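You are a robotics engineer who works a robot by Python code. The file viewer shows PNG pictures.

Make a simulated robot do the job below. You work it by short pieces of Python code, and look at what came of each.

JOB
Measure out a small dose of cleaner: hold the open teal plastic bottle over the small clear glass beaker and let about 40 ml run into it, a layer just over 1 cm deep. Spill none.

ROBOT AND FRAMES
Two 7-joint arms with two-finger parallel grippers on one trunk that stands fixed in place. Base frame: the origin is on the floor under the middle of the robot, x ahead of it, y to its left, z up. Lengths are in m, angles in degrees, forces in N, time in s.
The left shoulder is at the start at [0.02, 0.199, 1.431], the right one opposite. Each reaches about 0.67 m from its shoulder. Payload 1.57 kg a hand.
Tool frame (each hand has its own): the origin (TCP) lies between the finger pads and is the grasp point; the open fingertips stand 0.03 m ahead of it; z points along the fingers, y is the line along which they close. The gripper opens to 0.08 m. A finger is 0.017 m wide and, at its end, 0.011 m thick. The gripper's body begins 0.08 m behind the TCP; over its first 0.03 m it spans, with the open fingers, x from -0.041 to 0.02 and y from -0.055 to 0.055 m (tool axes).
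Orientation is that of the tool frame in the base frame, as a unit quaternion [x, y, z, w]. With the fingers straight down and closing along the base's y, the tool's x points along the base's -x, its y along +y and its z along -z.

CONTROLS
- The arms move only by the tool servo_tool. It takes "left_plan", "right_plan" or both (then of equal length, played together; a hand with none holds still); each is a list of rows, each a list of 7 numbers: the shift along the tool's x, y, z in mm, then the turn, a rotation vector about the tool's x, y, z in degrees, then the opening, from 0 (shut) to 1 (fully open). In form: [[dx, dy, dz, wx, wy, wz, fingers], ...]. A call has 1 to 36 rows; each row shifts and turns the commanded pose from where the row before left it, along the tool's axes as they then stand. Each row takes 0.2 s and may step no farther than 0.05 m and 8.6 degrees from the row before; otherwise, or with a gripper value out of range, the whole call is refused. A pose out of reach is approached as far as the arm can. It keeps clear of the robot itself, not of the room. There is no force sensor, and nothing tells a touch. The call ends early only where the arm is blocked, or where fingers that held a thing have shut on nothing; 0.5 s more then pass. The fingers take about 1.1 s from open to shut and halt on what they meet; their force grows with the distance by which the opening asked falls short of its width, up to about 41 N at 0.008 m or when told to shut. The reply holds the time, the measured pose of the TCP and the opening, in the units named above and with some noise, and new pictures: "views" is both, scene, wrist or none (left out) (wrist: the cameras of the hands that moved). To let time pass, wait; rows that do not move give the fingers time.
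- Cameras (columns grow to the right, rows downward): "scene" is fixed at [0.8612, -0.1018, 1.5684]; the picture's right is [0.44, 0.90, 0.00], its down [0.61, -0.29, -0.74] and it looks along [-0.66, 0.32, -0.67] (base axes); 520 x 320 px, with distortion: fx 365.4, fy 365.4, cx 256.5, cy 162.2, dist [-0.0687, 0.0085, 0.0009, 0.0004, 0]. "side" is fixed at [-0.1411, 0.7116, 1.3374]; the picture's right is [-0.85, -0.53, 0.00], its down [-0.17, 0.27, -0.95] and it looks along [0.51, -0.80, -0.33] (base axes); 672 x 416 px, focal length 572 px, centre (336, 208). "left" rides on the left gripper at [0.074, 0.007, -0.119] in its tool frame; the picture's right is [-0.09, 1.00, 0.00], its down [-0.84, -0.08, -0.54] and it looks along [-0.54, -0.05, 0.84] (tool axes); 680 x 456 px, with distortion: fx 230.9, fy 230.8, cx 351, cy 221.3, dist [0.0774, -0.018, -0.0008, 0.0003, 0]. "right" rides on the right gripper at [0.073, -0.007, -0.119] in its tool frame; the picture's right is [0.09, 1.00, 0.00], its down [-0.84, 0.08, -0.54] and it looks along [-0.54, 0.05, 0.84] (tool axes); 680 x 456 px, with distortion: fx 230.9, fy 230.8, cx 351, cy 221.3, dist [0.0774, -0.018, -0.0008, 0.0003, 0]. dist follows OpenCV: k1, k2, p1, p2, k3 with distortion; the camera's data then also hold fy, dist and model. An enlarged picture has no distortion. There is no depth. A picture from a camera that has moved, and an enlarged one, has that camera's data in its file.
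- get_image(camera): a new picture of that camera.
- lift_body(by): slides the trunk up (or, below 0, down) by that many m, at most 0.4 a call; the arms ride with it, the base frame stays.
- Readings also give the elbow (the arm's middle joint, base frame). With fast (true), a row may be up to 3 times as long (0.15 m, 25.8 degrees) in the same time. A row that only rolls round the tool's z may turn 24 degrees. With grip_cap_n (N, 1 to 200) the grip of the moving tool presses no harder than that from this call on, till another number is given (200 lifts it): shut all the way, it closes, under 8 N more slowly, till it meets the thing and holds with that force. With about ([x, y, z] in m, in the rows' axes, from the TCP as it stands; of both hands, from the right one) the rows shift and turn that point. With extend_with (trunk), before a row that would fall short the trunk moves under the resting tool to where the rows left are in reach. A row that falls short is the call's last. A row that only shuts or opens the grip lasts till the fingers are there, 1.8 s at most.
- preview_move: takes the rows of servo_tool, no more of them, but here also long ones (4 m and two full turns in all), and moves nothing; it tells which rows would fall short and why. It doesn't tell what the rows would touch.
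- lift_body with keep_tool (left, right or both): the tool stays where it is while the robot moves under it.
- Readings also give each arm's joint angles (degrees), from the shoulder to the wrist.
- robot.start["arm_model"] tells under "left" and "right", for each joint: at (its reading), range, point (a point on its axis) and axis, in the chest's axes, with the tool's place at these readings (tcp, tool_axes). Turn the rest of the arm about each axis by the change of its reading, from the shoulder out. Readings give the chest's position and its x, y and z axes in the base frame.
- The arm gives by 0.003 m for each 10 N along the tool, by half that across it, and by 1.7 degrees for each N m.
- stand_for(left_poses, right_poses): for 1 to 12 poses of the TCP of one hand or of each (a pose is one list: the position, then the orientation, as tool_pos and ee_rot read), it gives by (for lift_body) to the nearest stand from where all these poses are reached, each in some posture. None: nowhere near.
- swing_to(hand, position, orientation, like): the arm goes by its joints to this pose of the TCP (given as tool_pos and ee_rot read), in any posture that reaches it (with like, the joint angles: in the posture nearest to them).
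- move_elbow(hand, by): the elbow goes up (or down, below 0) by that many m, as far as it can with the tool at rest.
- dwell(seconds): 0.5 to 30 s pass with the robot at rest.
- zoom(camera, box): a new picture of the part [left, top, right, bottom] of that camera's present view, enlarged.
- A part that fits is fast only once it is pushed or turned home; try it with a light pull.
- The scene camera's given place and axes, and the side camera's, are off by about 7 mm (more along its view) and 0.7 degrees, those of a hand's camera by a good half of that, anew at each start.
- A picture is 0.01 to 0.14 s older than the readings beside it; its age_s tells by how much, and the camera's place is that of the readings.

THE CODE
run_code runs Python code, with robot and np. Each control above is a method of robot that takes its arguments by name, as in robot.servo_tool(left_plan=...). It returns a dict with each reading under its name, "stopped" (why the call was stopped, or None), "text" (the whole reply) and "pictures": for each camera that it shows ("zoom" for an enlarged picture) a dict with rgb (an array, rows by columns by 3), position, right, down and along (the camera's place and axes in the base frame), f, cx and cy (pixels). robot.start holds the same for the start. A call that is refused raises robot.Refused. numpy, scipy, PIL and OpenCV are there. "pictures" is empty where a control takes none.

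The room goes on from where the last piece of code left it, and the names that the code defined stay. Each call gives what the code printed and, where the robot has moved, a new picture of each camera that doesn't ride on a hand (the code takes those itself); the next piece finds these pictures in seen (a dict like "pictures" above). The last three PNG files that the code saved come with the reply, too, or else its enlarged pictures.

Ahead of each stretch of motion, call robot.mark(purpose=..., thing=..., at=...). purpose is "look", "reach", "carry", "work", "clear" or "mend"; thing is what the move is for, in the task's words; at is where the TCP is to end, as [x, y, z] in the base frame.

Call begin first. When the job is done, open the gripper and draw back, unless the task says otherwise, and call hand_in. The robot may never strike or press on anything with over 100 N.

Request:
begin()

```text
The code runs in /workdir/runs/start0.
t: 0.0
left_tool_pos: [0.2668, 0.3131, 1.2496]
left_ee_rot: [0.0, 1.0, 0.0, 0.0]
left_finger_gap: 0.0802
left_joint angles: [39.1, 71.8, -23.6, 120.7, 86.1, -111.5, 39.5]
left_elbow: [0.0922, 0.4233, 1.3813]
right_tool_pos: [0.3458, 0.0393, 1.1983]
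right_ee_rot: [-0.001, 1.0, 0.0, 0.0]
right_finger_gap: 0.0798
right_joint angles: [76.5, -3.1, -76.2, 71.2, 72.3, -99.0, 71.2]
right_elbow: [0.2498, -0.1599, 1.3816]
trunk travel left (down, up): [-0.806, 0.434]
chest position: [0.0009, 0.0002, 1.4313]
chest axes: [[1.0, 0.0, 0.0], [0.0, 1.0, 0.0], [0.0, 0.0, 1.0]]
at 0 s; pictures: scene, side
```

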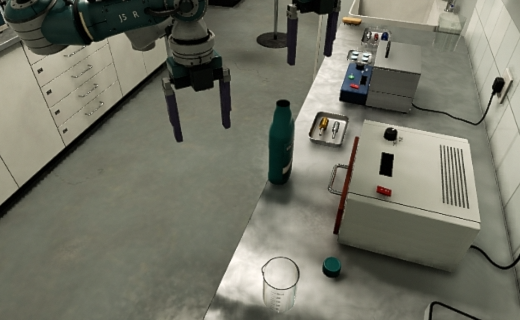

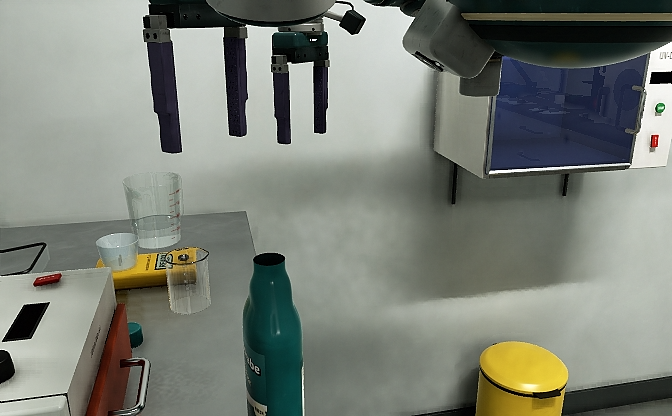

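```python
from PIL import Image
import cv2, json
print(robot.start.keys())
print(json.dumps(robot.start['arm_model'],default=str))
def save(p,name,s=1):
    im=Image.fromarray(np.asarray(p['rgb']).astype(np.uint8))
    if s!=1: im=im.resize((int(im.width*s),int(im.height*s)),Image.LANCZOS)
    im.save(name)
r=robot.get_image(camera='left'); pl=r['pictures']['left']; save(pl,'left.png')
r=robot.get_image(camera='right'); pr=r['pictures']['right']; save(pr,'right.png')
print({k:v for k,v in pr.items() if k!='rgb'})
ps=robot.start['pictures']
for k in ps: print({a:b for a,b in ps[k].items() if a!='rgb'})
save(ps['scene'],'scene.png',2)
```

```text
dict_keys(['stopped', 'text', 't', 'left_tool_pos', 'left_ee_rot', 'left_finger_gap', 'left_joint angles', 'left_elbow', 'right_tool_pos', 'right_ee_rot', 'right_finger_gap', 'right_joint angles', 'right_elbow', 'trunk travel left (down, up)', 'chest position', 'chest axes', 'pictures', 'arm_model'])
{"left": {"at": [39.09, 71.83, -23.57, 120.66, 86.06, -111.52, 39.5], "range": [[-66.0, 170.0], [-23.0, 147.0], [-147.0, 147.0], [2.0, 144.0], [-164.0, 164.0], [-115.0, 115.0], [-172.0, 172.0]], "point": [[0.02, 0.1378, 0.0], [0.02, 0.1989, 0.0], [0.0341, 0.2671, -0.0174], [0.092, 0.4229, -0.0505], [0.1598, 0.4009, -0.0262], [0.2676, 0.312, 0.0288], [0.2676, 0.312, -0.0262]], "axis": [[0.0, -1.0, 0.0], [0.7762, 0.0, 0.6305], [-0.1966, -0.9501, 0.2421], [0.2387, -0.2858, -0.9281], [-0.7178, 0.5918, -0.3668], [-0.6361, -0.7716, 0.0], [0.0, 0.0, 1.0]], "slides": [false, false, false, false, false, false, false], "tcp": [0.2676, 0.312, -0.1812], "tool_axes": [[-1.0, 0.0, 0.0], [0.0, 1.0, 0.0], [0.0, 0.0, -1.0]]}, "right": {"at": [76.5, -3.14, -76.21, 71.18, 72.33, -98.98, 71.25], "range": [[-66.0, 170.0], [-23.0, 147.0], [-147.0, 147.0],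 [2.0, 144.0], [-164.0, 164.0], [-115.0, 115.0], [-172.0, 172.0]], "point": [[0.02, -0.1378, 0.0], [0.02, -0.1989, 0.0], [0.0897, -0.195, -0.0167], [0.2523, -0.1604, -0.0494], [0.2988, -0.1012, -0.0462], [0.3464, 0.0393, -0.0228], [0.3464, 0.0393, -0.0778]], "axis": [[0.0, -1.0, 0.0], [-0.2335, 0.0, -0.9724], [0.9709, 0.0548, -0.2332], [0.2395, -0.2381, 0.9413], [0.317, 0.9355, 0.156], [0.9471, -0.3209, 0.0004], [0.0003, -0.0003, -1.0]], "slides": [false, false, false, false, false, false, false], "tcp": [0.3464, 0.0392, -0.2328], "tool_axes": [[-1.0, -0.0006, -0.0003], [-0.0006, 1.0, -0.0003], [0.0003, -0.0003, -1.0]]}}
{'position': array([0.2741, 0.032 , 1.3175]), 'right': array([-0.0921,  0.9958, -0.0013]), 'down': array([0.8367, 0.0782, 0.542 ]), 'along': array([ 0.5398,  0.0488, -0.8403]), 'f': 230.9, 'cx': 351.0, 'cy': 221.3, 'fy': 230.8, 'dist': array([ 0.0774, -0.018 , -0.0008,  0.0003,  0.    ]), 'model': 'radial', 'age_s': 0.039}
{'position': array([ 0.8612, -0.1018,  1.5684]), 'right': array([0.4364, 0.8997, 0.    ]), 'down': array([ 0.6063, -0.2941, -0.7389]), 'along': array([-0.6648,  0.3225, -0.6738]), 'f': 365.4, 'cx': 256.5, 'cy': 162.2, 'fy': 365.4, 'dist': array([-0.0687,  0.0085,  0.0009,  0.0004,  0.    ]), 'model': 'radial', 'age_s': 0.06}
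{'position': array([0.2741, 0.032 , 1.3175]), 'right': array([-0.0921,  0.9958, -0.0013]), 'down': array([0.8367, 0.0782, 0.542 ]), 'along': array([ 0.5398,  0.0488, -0.8403]), 'f': 230.9, 'cx': 351.0, 'cy': 221.3, 'fy': 230.8, 'dist': array([ 0.0774, -0.018 , -0.0008,  0.0003,  0.    ]), 'model': 'radial', 'age_s': 0.039}
{'position': array([0.1947, 0.3189, 1.3685]), 'right': array([ 9.150e-02,  9.958e-01, -6.000e-04]), 'down': array([ 0.8371, -0.0766,  0.5417]), 'along': array([ 0.5394, -0.05  , -0.8406]), 'f': 230.9, 'cx': 351.0, 'cy': 221.3, 'fy': 230.8, 'dist': array([ 0.0774, -0.018 , -0.0008,  0.0003,  0.    ]), 'model': 'radial', 'age_s': 0.025}
{'position': array([-0.1411,  0.7116,  1.3374]), 'right': array([-0.8451, -0.5347,  0.    ]), 'down': array([-0.1738,  0.2747, -0.9457]), 'along': array([ 0.5056, -0.7992, -0.3251]), 'f': 571.5, 'cx': 336.0, 'cy': 208.0, 'age_s': 0.069}
at 0 s; pictures: left.png, right.png, scene.png
```

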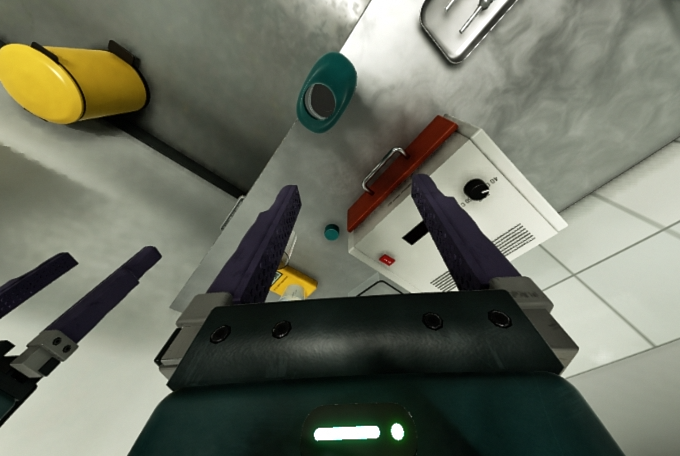

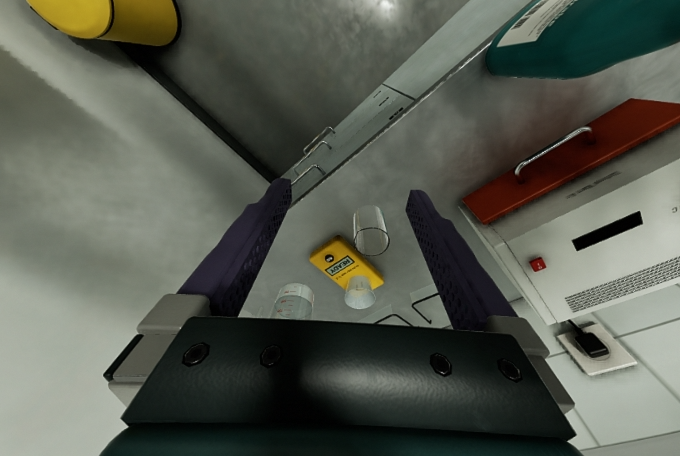

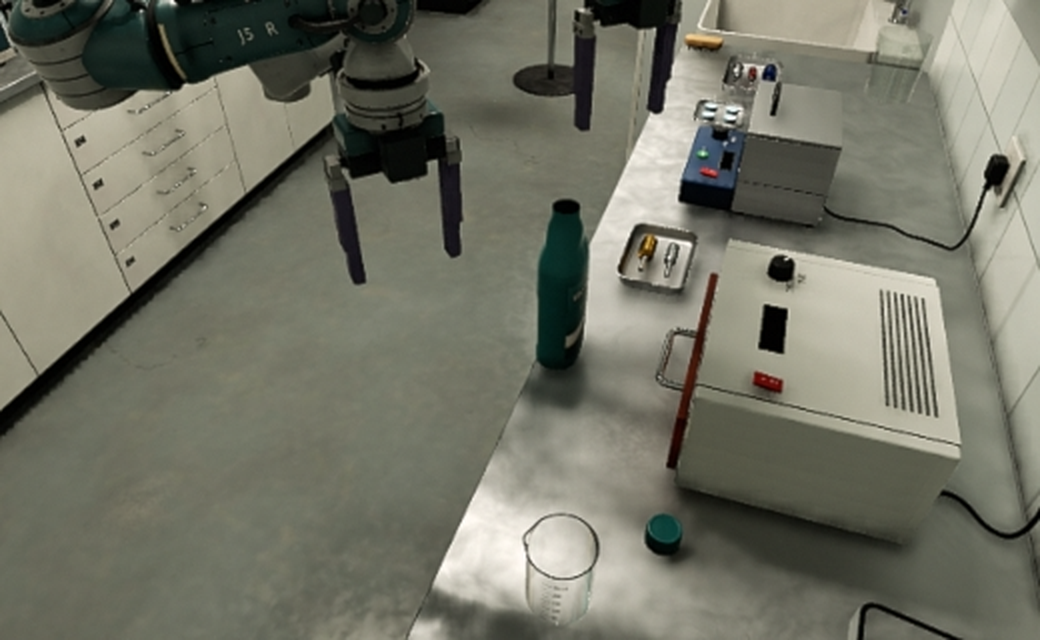

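```python
Z={}
def zoom(cam,box,name=None):
    r=robot.zoom(camera=cam,box=box); p=r['pictures']['zoom']
    if name: save(p,name+'.png'); Z[name]=p
    print(name,p['rgb'].shape,{k:v for k,v in p.items() if k!='rgb'})
    return p
zoom('scene',[230,85,340,195],'sc_bot');zoom('scene',[245,245,320,320],'sc_bea');zoom('side',[200,240,370,410],'si_bot')
```

```text
sc_bot (321, 520, 3) {'position': array([ 0.8612, -0.1018,  1.5684]), 'right': array([0.4364, 0.8997, 0.    ]), 'down': array([ 0.6063, -0.2941, -0.7389]), 'along': array([-0.6648,  0.3225, -0.6738]), 'f': 1060.1, 'cx': 176.7, 'cy': 225.4, 'age_s': 0.06}
sc_bea (321, 520, 3) {'position': array([ 0.8612, -0.1018,  1.5684]), 'right': array([0.4364, 0.8997, 0.    ]), 'down': array([ 0.6063, -0.2941, -0.7389]), 'along': array([-0.6648,  0.3225, -0.6738]), 'f': 1525.9, 'cx': 149.8, 'cy': -347.0, 'age_s': 0.06}
si_bot (416, 672, 3) {'position': array([-0.1411,  0.7116,  1.3374]), 'right': array([-0.8451, -0.5347,  0.    ]), 'down': array([-0.1738,  0.2747, -0.9457]), 'along': array([ 0.5056, -0.7992, -0.3251]), 'f': 1398.4, 'cx': 460.8, 'cy': -78.3, 'age_s': 0.069}
at 0 s; pictures: sc_bot.png, sc_bea.png, si_bot.png
```

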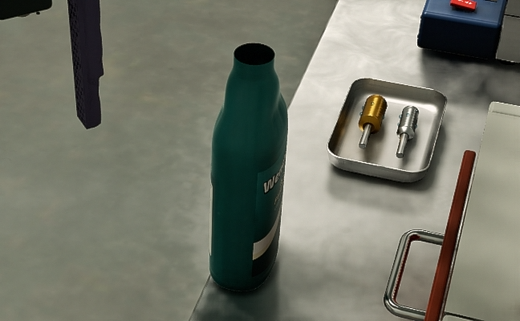

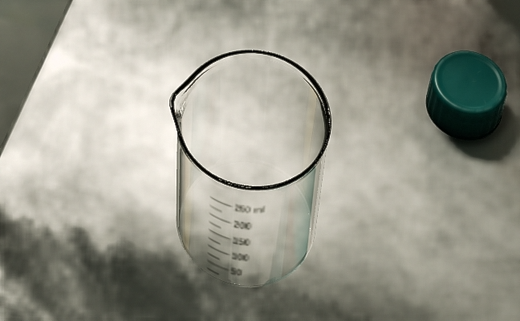

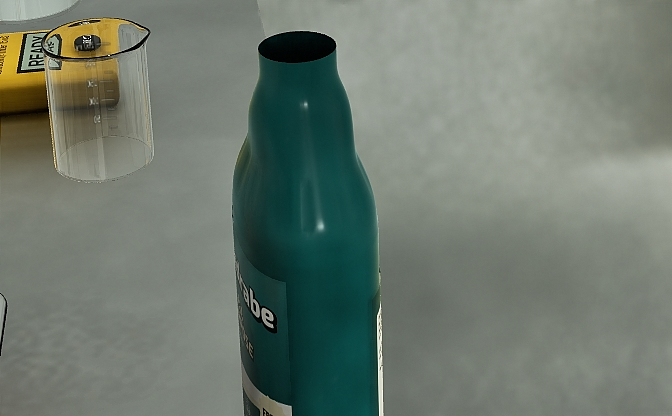

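```python
zoom('side',[130,225,250,345],'si_bea');zoom('left',[275,40,385,150],'l_bot');zoom('right',[330,190,410,270],'r_bea')
```

```text
si_bea (416, 672, 3) {'position': array([-0.1411,  0.7116,  1.3374]), 'right': array([-0.8451, -0.5347,  0.    ]), 'down': array([-0.1738,  0.2747, -0.9457]), 'along': array([ 0.5056, -0.7992, -0.3251]), 'f': 1981.1, 'cx': 842.1, 'cy': -58.9, 'age_s': 0.069}
l_bot (455, 680, 3) {'position': array([0.1947, 0.3189, 1.3685]), 'right': array([ 9.150e-02,  9.958e-01, -6.000e-04]), 'down': array([ 0.8371, -0.0766,  0.5417]), 'along': array([ 0.5394, -0.05  , -0.8406]), 'f': 1010.6, 'cx': 430.0, 'cy': 762.7, 'age_s': 0.025}
r_bea (455, 680, 3) {'position': array([0.2741, 0.032 , 1.3175]), 'right': array([-0.0921,  0.9958, -0.0013]), 'down': array([0.8367, 0.0782, 0.542 ]), 'along': array([ 0.5398,  0.0488, -0.8403]), 'f': 1317.6, 'cx': 232.3, 'cy': 178.2, 'age_s': 0.039}
at 0 s; pictures: si_bea.png, l_bot.png, r_bea.png
```

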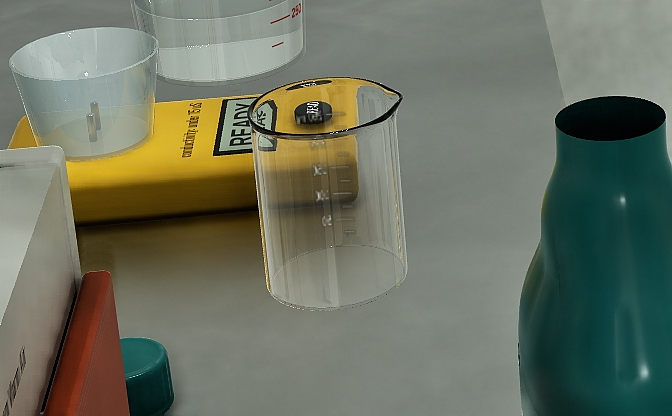

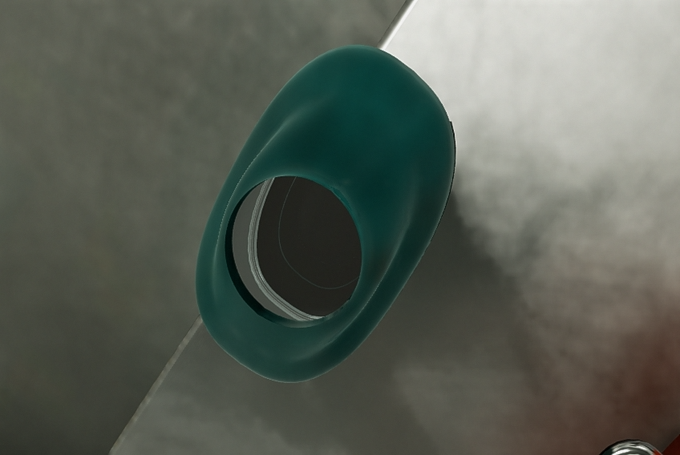

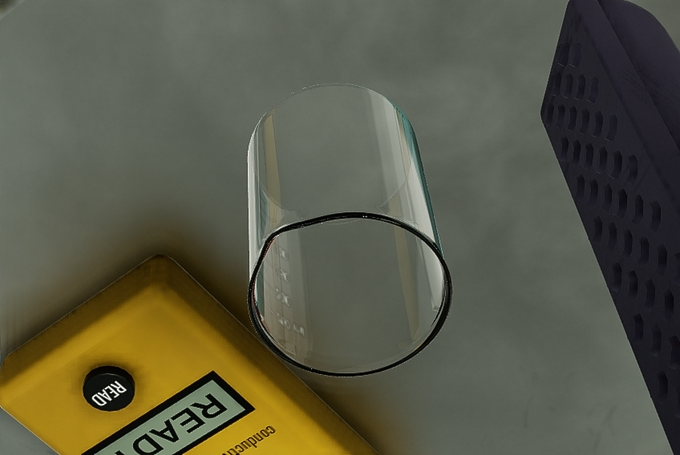

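```python
def ray(p,u,v):
    fx=p['f']; fy=p.get('fy',fx)
    if 'dist' in p and p['dist'] is not None:
        K=np.array([[fx,0,p['cx']],[0,fy,p['cy']],[0,0,1]])
        x,y=cv2.undistortPointsIter(np.array([[[u,v]]],float),K,np.array(p['dist'],float),None,None,(3,100,1e-9))[0,0]
    else: x,y=(u-p['cx'])/fx,(v-p['cy'])/fy
    d=np.array(p['along'])+x*np.array(p['right'])+y*np.array(p['down'])
    return np.array(p['position']),d/np.linalg.norm(d)
def proj(p,P):
    P=np.atleast_2d(P)-p['position']
    c=np.stack([P@p['right'],P@p['down'],P@p['along']],1)
    x,y=c[:,0]/c[:,2],c[:,1]/c[:,2]
    if 'dist' in p and p['dist'] is not None:
        k1,k2,p1,p2,k3=p['dist']; r2=x*x+y*y; s=1+k1*r2+k2*r2*r2+k3*r2**3
        x,y=x*s+2*p1*x*y+p2*(r2+2*x*x), y*s+p1*(r2+2*y*y)+2*p2*x*y
    return np.stack([p['cx']+p['f']*x,p['cy']+p.get('fy',p['f'])*y],1)
def tri(*obs):
    A=np.zeros((3,3));b=np.zeros(3);rs=[ray(*o) for o in obs]
    for o,d in rs:
        M=np.eye(3)-np.outer(d,d);A+=M;b+=M@o
    P=np.linalg.solve(A,b)
    return P,[round(float(np.linalg.norm(np.cross(P-o,d))),4) for o,d in rs]
def onz(p,u,v,z):
    o,d=ray(p,u,v); return o+d*(z-o[2])/d[2]
np.set_printoptions(precision=4,suppress=True,linewidth=150)
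m=[(Z['sc_bot'],254,54),(Z['si_bot'],297,46.5),(Z['l_bot'],293,248.5)]
print('mouth',tri(*m),tri(m[0],m[1]),tri(m[0],m[2]),tri(m[1],m[2]))
b=[(Z['sc_bea'],254,119),(Z['si_bea'],324,107),(Z['r_bea'],350,294)]
print('beaker rim',tri(*b),tri(b[0],b[1]),tri(b[0],b[2]),tri(b[1],b[2]))
b=[(Z['sc_bea'],246,225),(Z['si_bea'],337,278),(Z['r_bea'],335,157)]
print('beaker bottom',tri(*b))
zoom('right',[470,0,680,140],'r_bot');zoom('left',[297,78,343,124],'l_mouth');zoom('scene',[250,140,310,200],'sc_base')
```

```text
mouth (array([0.2202, 0.2793, 1.0852]), [0.0023, 0.0037, 0.0025]) (array([0.2218, 0.2766, 1.0855]), [0.0025, 0.0025]) (array([0.2203, 0.2809, 1.0821]), [0.0006, 0.0006]) (array([0.2183, 0.2808, 1.0888]), [0.0023, 0.0023])
beaker rim (array([0.5509, 0.0986, 0.949 ]), [0.0022, 0.0049, 0.0036]) (array([0.5484, 0.0993, 0.9468]), [0.0029, 0.0029]) (array([0.5531, 0.0992, 0.9522]), [0.0005, 0.0005]) (array([0.551 , 0.0972, 0.9485]), [0.0041, 0.0041])
beaker bottom (array([0.5529, 0.0989, 0.8545]), [0.0014, 0.0048, 0.0039])
r_bot (455, 680, 3) {'position': array([0.2741, 0.032 , 1.3175]), 'right': array([-0.0921,  0.9958, -0.0013]), 'down': array([0.8367, 0.0782, 0.542 ]), 'along': array([ 0.5398,  0.0488, -0.8403]), 'f': 789.1, 'cx': -370.2, 'cy': 710.9, 'age_s': 0.039}
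l_mouth (455, 680, 3) {'position': array([0.1947, 0.3189, 1.3685]), 'right': array([ 0.0915,  0.9958, -0.0006]), 'down': array([ 0.8371, -0.0766,  0.5417]), 'along': array([ 0.5394, -0.05  , -0.8406]), 'f': 2394.3, 'cx': 655.8, 'cy': 1447.1, 'age_s': 0.025}
sc_base (321, 520, 3) {'position': array([ 0.8612, -0.1018,  1.5684]), 'right': array([0.4364, 0.8997, 0.    ]), 'down': array([ 0.6063, -0.2941, -0.7389]), 'along': array([-0.6648,  0.3225, -0.6738]), 'f': 1952.8, 'cx': 133.9, 'cy': 118.7, 'age_s': 0.06}
at 0 s; pictures: r_bot.png, l_mouth.png, sc_base.png
```

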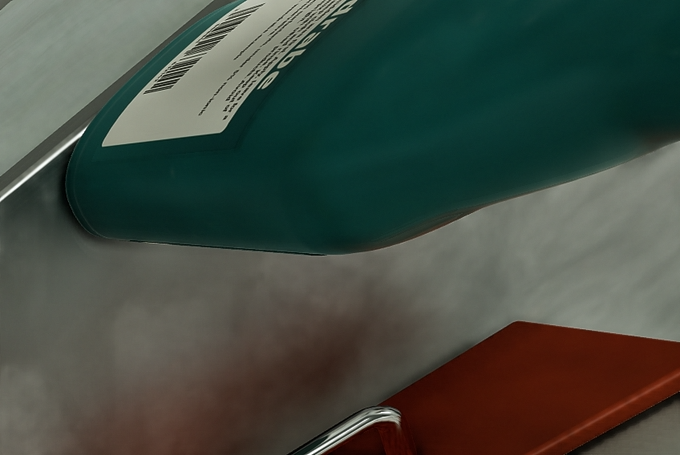

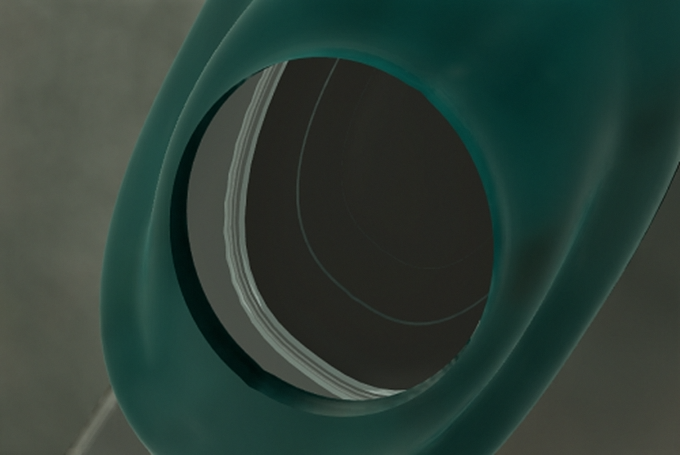

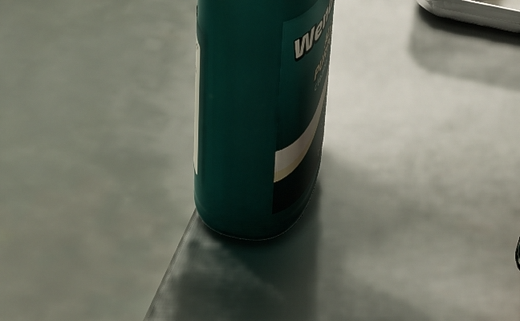

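```python
def tealmask(p):
    a=np.asarray(p['rgb']).astype(float); a=cv2.GaussianBlur(a,(0,0),0.7)
    R,G,B=a[...,0],a[...,1],a[...,2]
    return ((G-R)>0.28*G)&(G>12)&((B-R)>0.15*G)
out=[]
for n in ['sc_bot','si_bot','l_bot','r_bot']:
    m=tealmask(Z[n]).astype(np.uint8)
    im=np.asarray(Z[n]['rgb']).astype(np.uint8).copy()
    im=(255*(im/255.)**0.6).astype(np.uint8)
    cs,_=cv2.findContours(m,cv2.RETR_EXTERNAL,cv2.CHAIN_APPROX_NONE)
    c=max(cs,key=cv2.contourArea); Z[n]['cont']=c[:,0,:].astype(float)
    cv2.drawContours(im,[c],-1,(255,0,0),1)
    can=np.zeros((456,680,3),np.uint8);can[:im.shape[0],:im.shape[1]]=im;out.append(can)
Image.fromarray(np.vstack([np.hstack(out[:2]),np.hstack(out[2:])])).save('conts.png')
```

```text
at 0 s; pictures: conts.png
```

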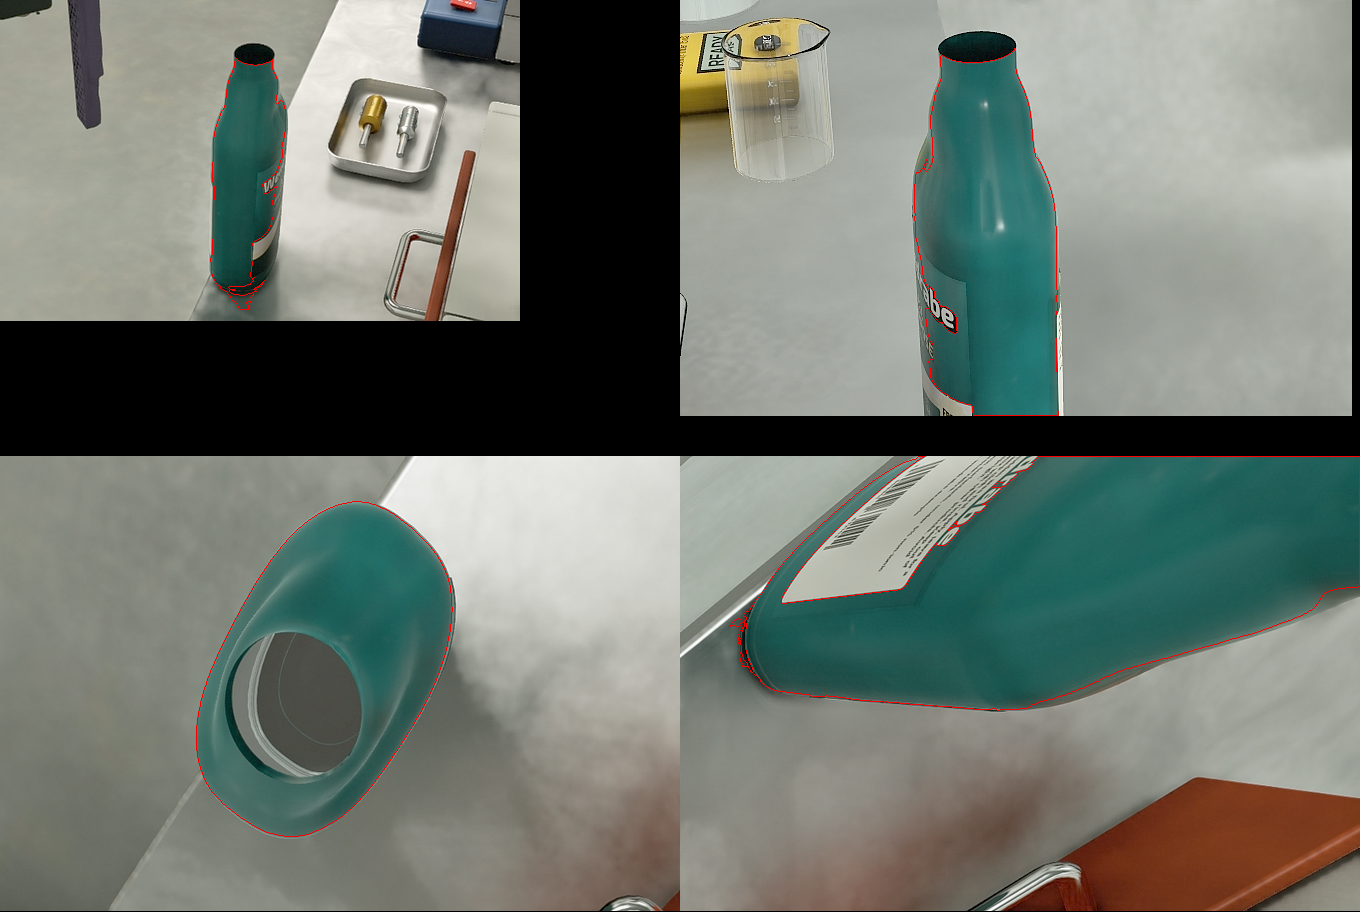

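```python
def zq(cam,box,name):
    r=robot.zoom(camera=cam,box=box); p=r['pictures']['zoom']; Z[name]=p; return p
def grid(p,s=2,g=0.7,step=50):
    im=np.asarray(p['rgb']).astype(np.uint8); im=(255*(im/255.)**g).astype(np.uint8)
    im=cv2.resize(im,None,fx=s,fy=s,interpolation=cv2.INTER_CUBIC)
    return im
zq('scene',[160,30,350,150],'sc_f');zq('side',[140,80,340,170],'si_f');zq('scene',[315,110,495,285],'sc_m')
for n in ['sc_f','si_f','sc_m']: Image.fromarray(grid(Z[n])).save(n+'.png')
```

```text
at 0 s; pictures: sc_f.png, si_f.png, sc_m.png
```

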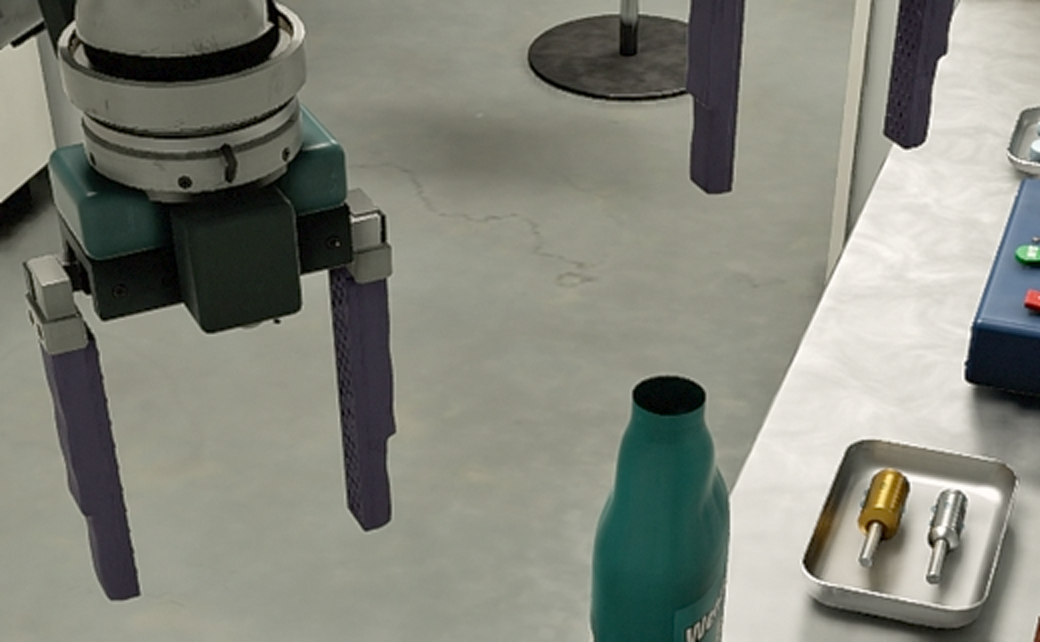

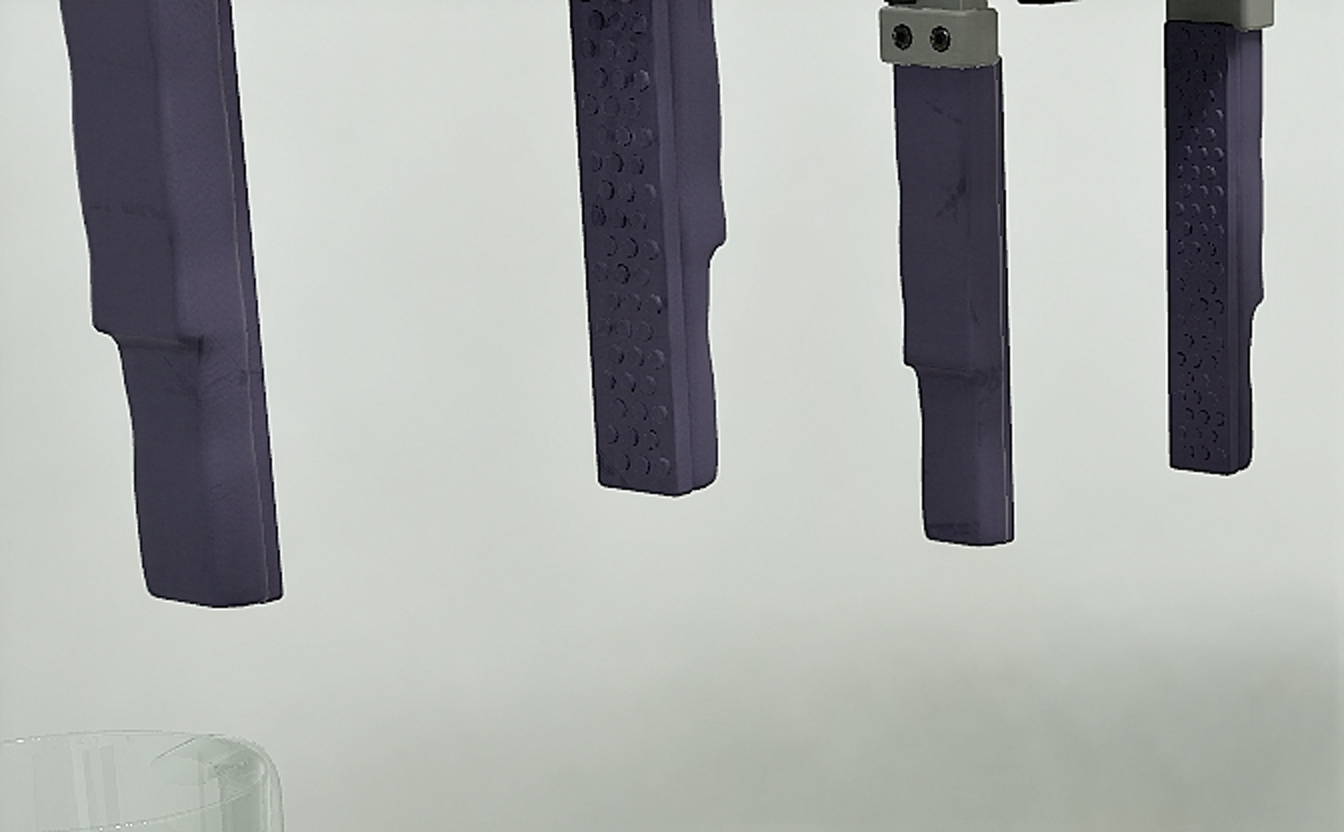

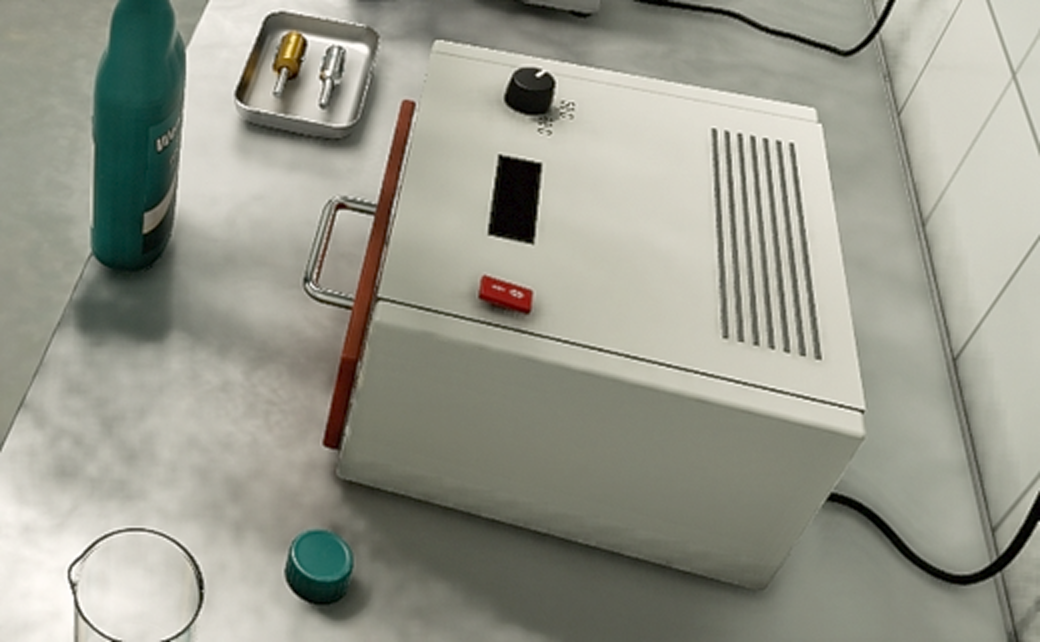

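```python
zq('side',[0,255,200,416],'si_m');zq('left',[315,105,575,300],'l_m');zq('right',[450,90,680,330],'r_m')
for n in ['si_m','l_m','r_m']: Image.fromarray(grid(Z[n])).save(n+'.png')
```

```text
at 0 s; pictures: si_m.png, l_m.png, r_m.png
```

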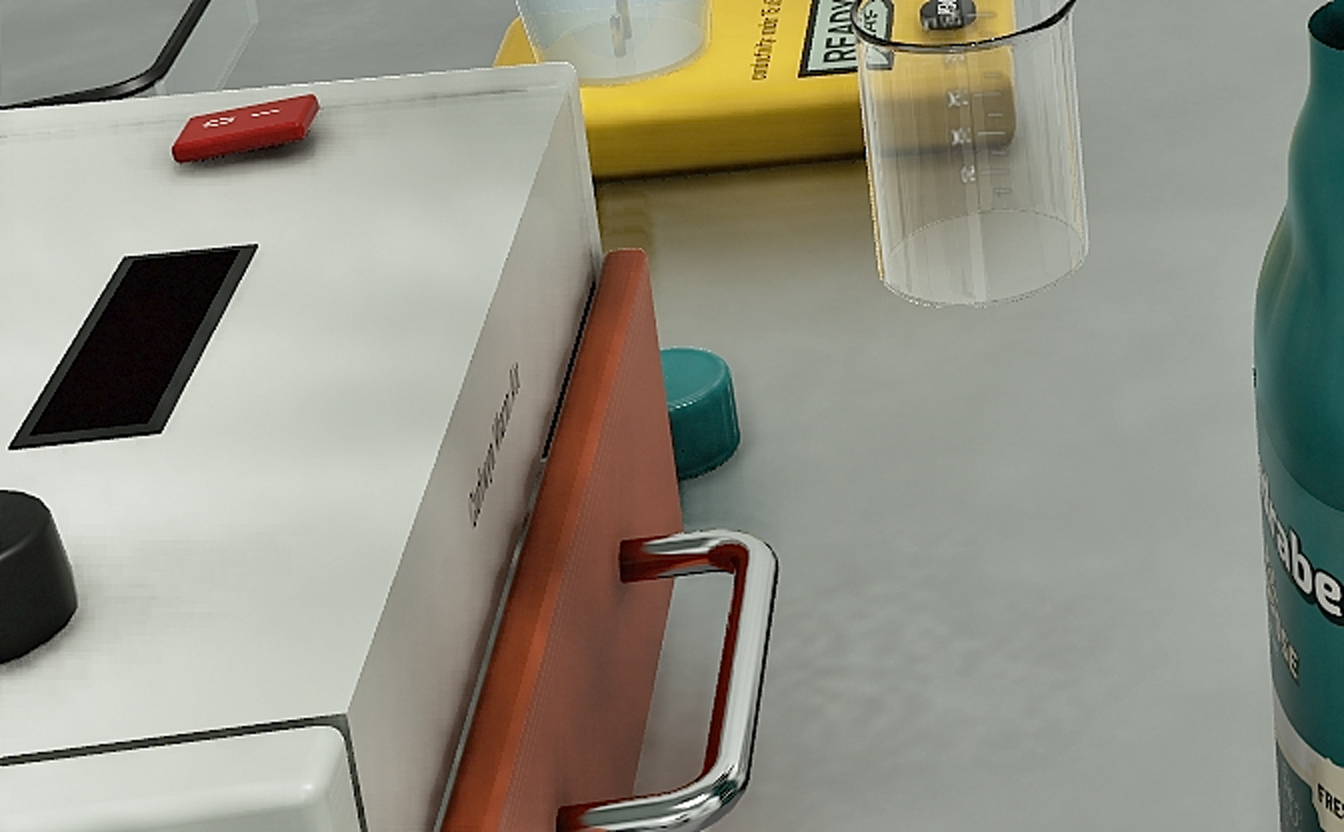

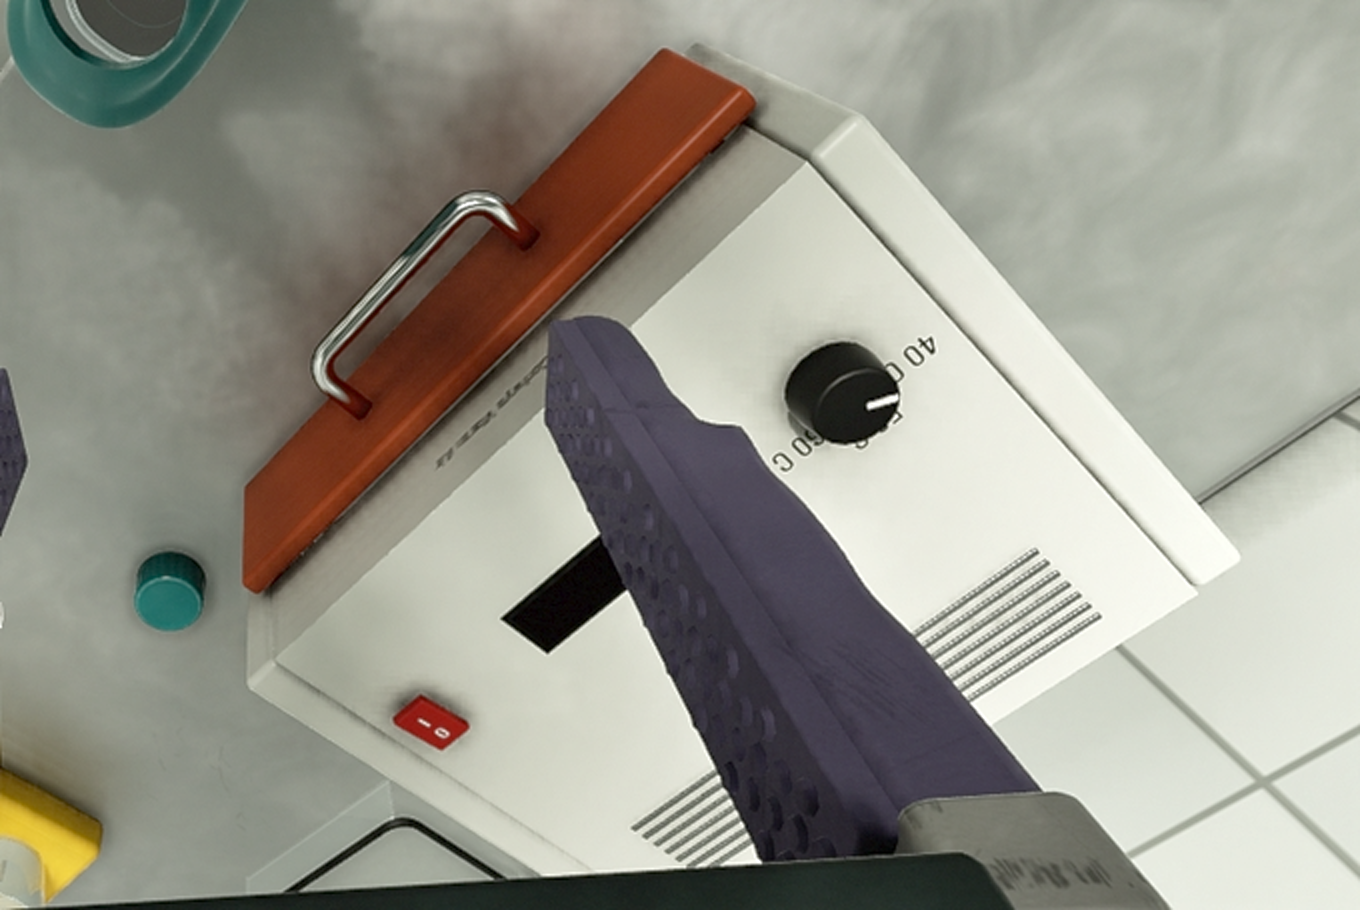

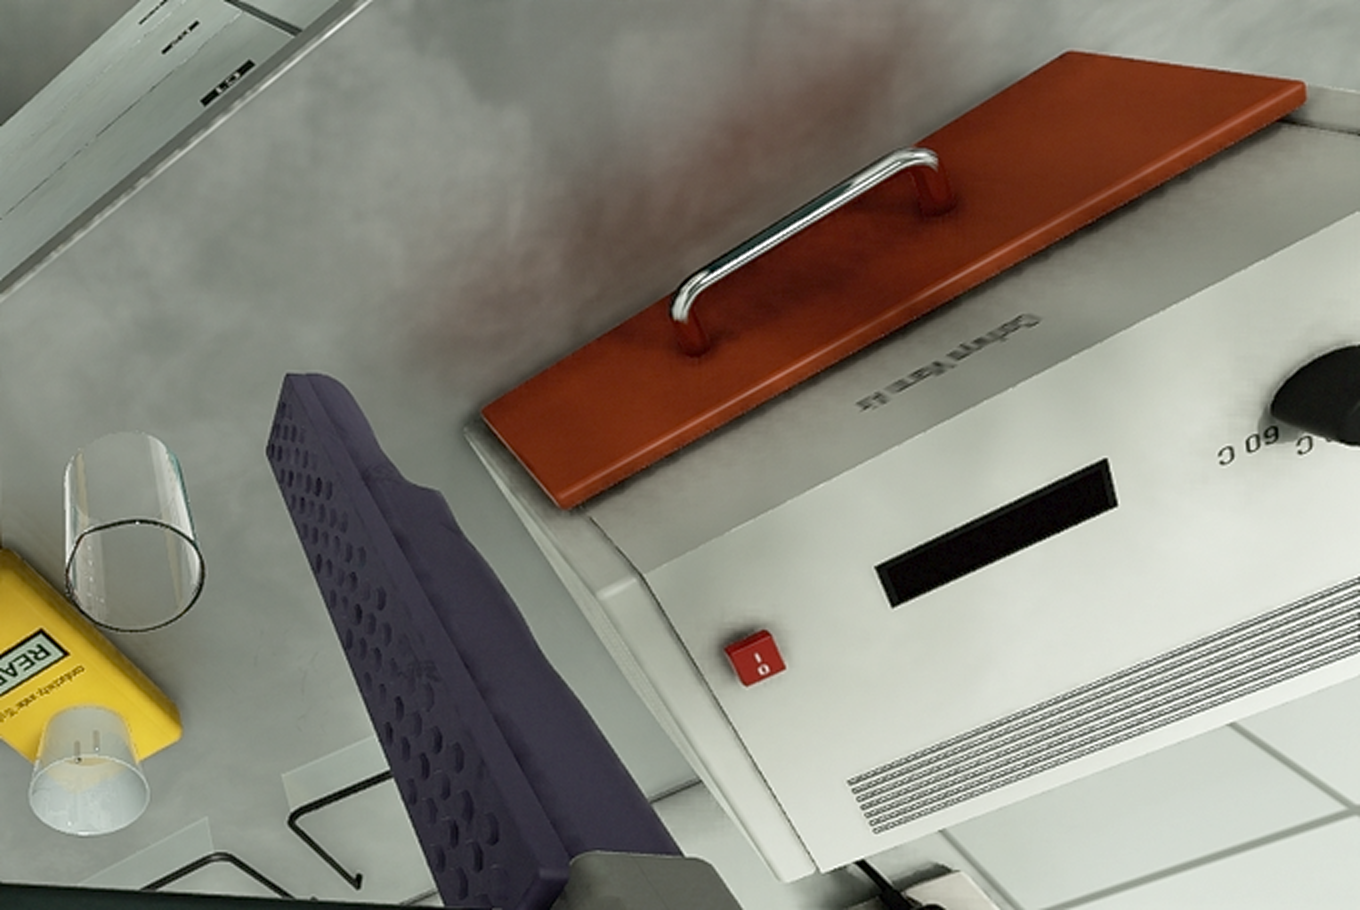

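```python
from scipy.optimize import least_squares
from scipy.spatial.transform import Rotation as Rot
def camof(n): return {'sc':'scene','si':'side','l':'left','r':'right'}[n.split('_')[0]]
h=lambda n,u,v:(n,u/2,v/2)
F={'D1':[h('sc_m',488,236),h('si_m',258,244),h('l_m',500,618),h('r_m',874,566)],
'D2':[h('sc_m',534,244),h('si_m',123,257),h('l_m',548,653),h('r_m',893,608)],
'D3':[h('sc_m',498,154),h('si_m',162,433),h('r_m',1108,458)],
'D4':[h('sc_m',543,161),h('si_m',8,449),h('r_m',1118,506)],
'sw':[h('sc_m',517,294),h('si_m',219,122),h('l_m',442,733),h('r_m',762,670)],
'cap':[h('sc_m',320,558),h('l_m',170,605)],
'knob':[h('sc_m',541,73),h('l_m',880,403)],
'E1':[h('sc_m',341,357),h('si_m',645,251),h('l_m',246,582),h('r_m',560,500)],
'E2':[h('sc_m',402,101),h('l_m',745,88),h('r_m',1303,83)],
'E3':[h('sc_m',324,445),h('l_m',245,488),h('r_m',482,412)],
'E4':[h('l_m',665,47),h('r_m',1068,52)],
'vent':[h('sc_m',726,338),h('l_m',633,828),h('r_m',849,781)],
'T1':[h('si_m',347,714),h('l_m',808,162),h('sc_m',431,55)],
'T2':[h('l_m',277,660),h('r_m',645,573),h('sc_m',377,297)],
'H1':[h('sc_m',311,287),h('si_m',755,548),h('l_m',322,360),h('r_m',685,292)],
'H2':[h('sc_m',333,205),h('si_m',725,800),h('l_m',472,202),h('r_m',915,158)],
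'mouth':[('sc_bot',254,54),('si_bot',297,46.5),('l_bot',293,251)],
'rim':[('sc_bea',254,119),('si_bea',324,107),('r_bea',350,294)],
'bbot':[('sc_bea',246,225),('si_bea',337,278),('r_bea',335,157)]}
LT=np.array([0.2676+.0004,0.3125,1.2499]);RT=np.array([0.3464+.0002,0.0393,1.1984])
KN=[(RT+[0,-.0455,-.03],[h('sc_f',118,586),h('si_f',1211,467)]),(RT+[0,.0455,-.03],[h('sc_f',368,516),h('si_f',969,540)]),
(LT+[0,-.0455,-.03],[h('sc_f',711,185),h('si_f',658,485)]),(LT+[0,.0455,-.03],[h('sc_f',905,140),h('si_f',216,597)])]
cams=['scene','side','left','right']
def corr(p,c):
    q=dict(p);R=Rot.from_rotvec(c[3:]).as_matrix()
    q['position']=p['position']+c[:3]
    for k in('right','down','along'):q[k]=R@p[k]
    return q
names=list(F);P0=np.array([tri(*[(Z[n],u,v) for n,u,v in F[k]])[0] for k in names])
def res(x):
    C=dict(zip(cams,x[:24].reshape(4,6)));P=x[24:].reshape(-1,3);r=[]
    for k,Pk in zip(names,P):
        s=0.0007 if k[0]=='D' or k in('sw','cap','knob','mouth','rim','vent') else 0.002
        for n,u,v in F[k]:
            q=corr(Z[n],C[camof(n)]);r+=list((proj(q,Pk)[0]-[u,v])/q['f']/s)
    for Pk,ob in KN:
        for n,u,v in ob:
            q=corr(Z[n],C[camof(n)]);r+=list((proj(q,Pk)[0]-[u,v])/q['f']/0.0015)
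    for c in cams:
        s=1 if c in('scene','side') else .55
        r+=list(C[c][:3]/(.005*s))+list(C[c][3:]/(np.radians(.5)*s))
    return np.array(r)
sol=least_squares(res,np.r_[np.zeros(24),P0.ravel()],x_scale=.001)
CC=dict(zip(cams,sol.x[:24].reshape(4,6)));PT=dict(zip(names,sol.x[24:].reshape(-1,3)))
print(np.sqrt(np.mean(sol.fun**2)),np.abs(sol.fun).max())
for c in cams:print(c,CC[c][:3],np.degrees(CC[c][3:]))
for k in names:print(k,PT[k])
ZC={n:corr(Z[n],CC[camof(n)]) for n in Z}
zb=PT['bbot'][2]
for n,u,v in [('l_bot',378,48),('l_bot',110,452),('r_m',0,146),('r_m',185,1),('sc_m',0,225),('sc_m',104,1),('sc_bea',0,156)]: print(n,onz(ZC[n],u,v,zb-.001))
```

```text
0.5863524192446284 2.2166981462188713
scene [ 0.0053 -0.0037  0.0029] [ 0.2598  0.4896 -0.1196]
side [0.0029 0.003  0.0018] [-0.0179 -0.5169 -0.0703]
left [ 0.0017 -0.0008  0.0061] [-0.2322  0.0404 -0.0335]
right [ 0.0004  0.0014 -0.0012] [ 0.0158 -0.2075  0.0456]
D1 [0.4678 0.3877 1.0216]
D2 [0.4872 0.4076 1.0224]
D3 [0.4104 0.4451 1.0219]
D4 [0.4304 0.4649 1.022 ]
sw [0.5204 0.3631 1.0296]
cap [0.5473 0.2326 0.8853]
knob [0.3734 0.5071 1.0426]
E1 [0.4772 0.2832 0.971 ]
E2 [0.2849 0.4766 0.9689]
E3 [0.478  0.282  0.8851]
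E4 [0.2852 0.4758 0.8817]
vent [0.5935 0.4517 1.0223]
T1 [0.2981 0.4795 1.0198]
T2 [0.4806 0.2966 1.0214]
H1 [0.3902 0.3244 0.9316]
H2 [0.3263 0.3893 0.9319]
mouth [0.2223 0.28   1.0928]
rim [0.5518 0.0999 0.9556]
bbot [0.5538 0.1005 0.8625]
l_bot [0.172  0.2963 0.8615]
l_bot [0.3251 0.1416 0.8615]
r_m [0.4445 0.02   0.8615]
r_m [0.2958 0.1751 0.8615]
sc_m [0.373  0.0979 0.8615]
sc_m [-0.0295  0.5043  0.8615]
sc_bea [0.4656 0.0054 0.8615]
at 0 s; pictures: none, as the robot has not moved
```

```python
# model: superellipse sections
zs=np.array([0,.004,.012,.08,.135,.150,.165,.180,.195,.208,.218,.232])
def sect(a,b,n,N=72):
    t=np.linspace(0,2*np.pi,N,endpoint=False);c,s=np.cos(t),np.sin(t)
    return np.stack([a*np.sign(c)*abs(c)**(2/n),b*np.sign(s)*abs(s)**(2/n)],1)
# outline from above, put on several heights
c=Z['l_bot']['cont']
for z in (0.99,1.0,1.01,1.02):
    P=np.array([onz(ZC['l_bot'],u+.5,v+.5,z) for u,v in c])[:,:2]
    def r_(x):
        cx,cy,ph,a,b,n=x;d=P-[cx,cy];X=d@[np.cos(ph),np.sin(ph)];Y=d@[-np.sin(ph),np.cos(ph)]
        return ((abs(X/a)**n+abs(Y/b)**n)**(1/n)-1)*np.hypot(X,Y)
    s=least_squares(r_,[.22,.28,-.5,.045,.03,2.5],loss='soft_l1',f_scale=.0003)
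    print(z,s.x,np.degrees(s.x[2]),np.abs(s.fun).mean())
zq('left',[285,42,370,142],'l_bot2');zq('scene',[262,92,302,190],'sc_bot2');zq('right',[560,0,680,90],'r_bot2')
for n in ['l_bot2','sc_bot2','r_bot2']: Image.fromarray(grid(Z[n],g=.55)).save(n+'.png')
```

```text
0.99 [ 0.2254  0.2766 -0.7209  0.0533  0.0327  2.5777] -41.30327706816645 0.0001346653509245544
1.0 [ 0.2246  0.2777 -0.7209  0.0519  0.0318  2.5777] -41.30319007640582 0.00013117928234176334
1.01 [ 0.2239  0.2787 -0.7209  0.0505  0.031   2.5776] -41.303104328435666 0.0001276924881938676
1.02 [ 0.2231  0.2798 -0.7209  0.0491  0.0301  2.5775] -41.303020146315724 0.0001242049498076873
at 0 s; pictures: l_bot2.png, sc_bot2.png, r_bot2.png
```

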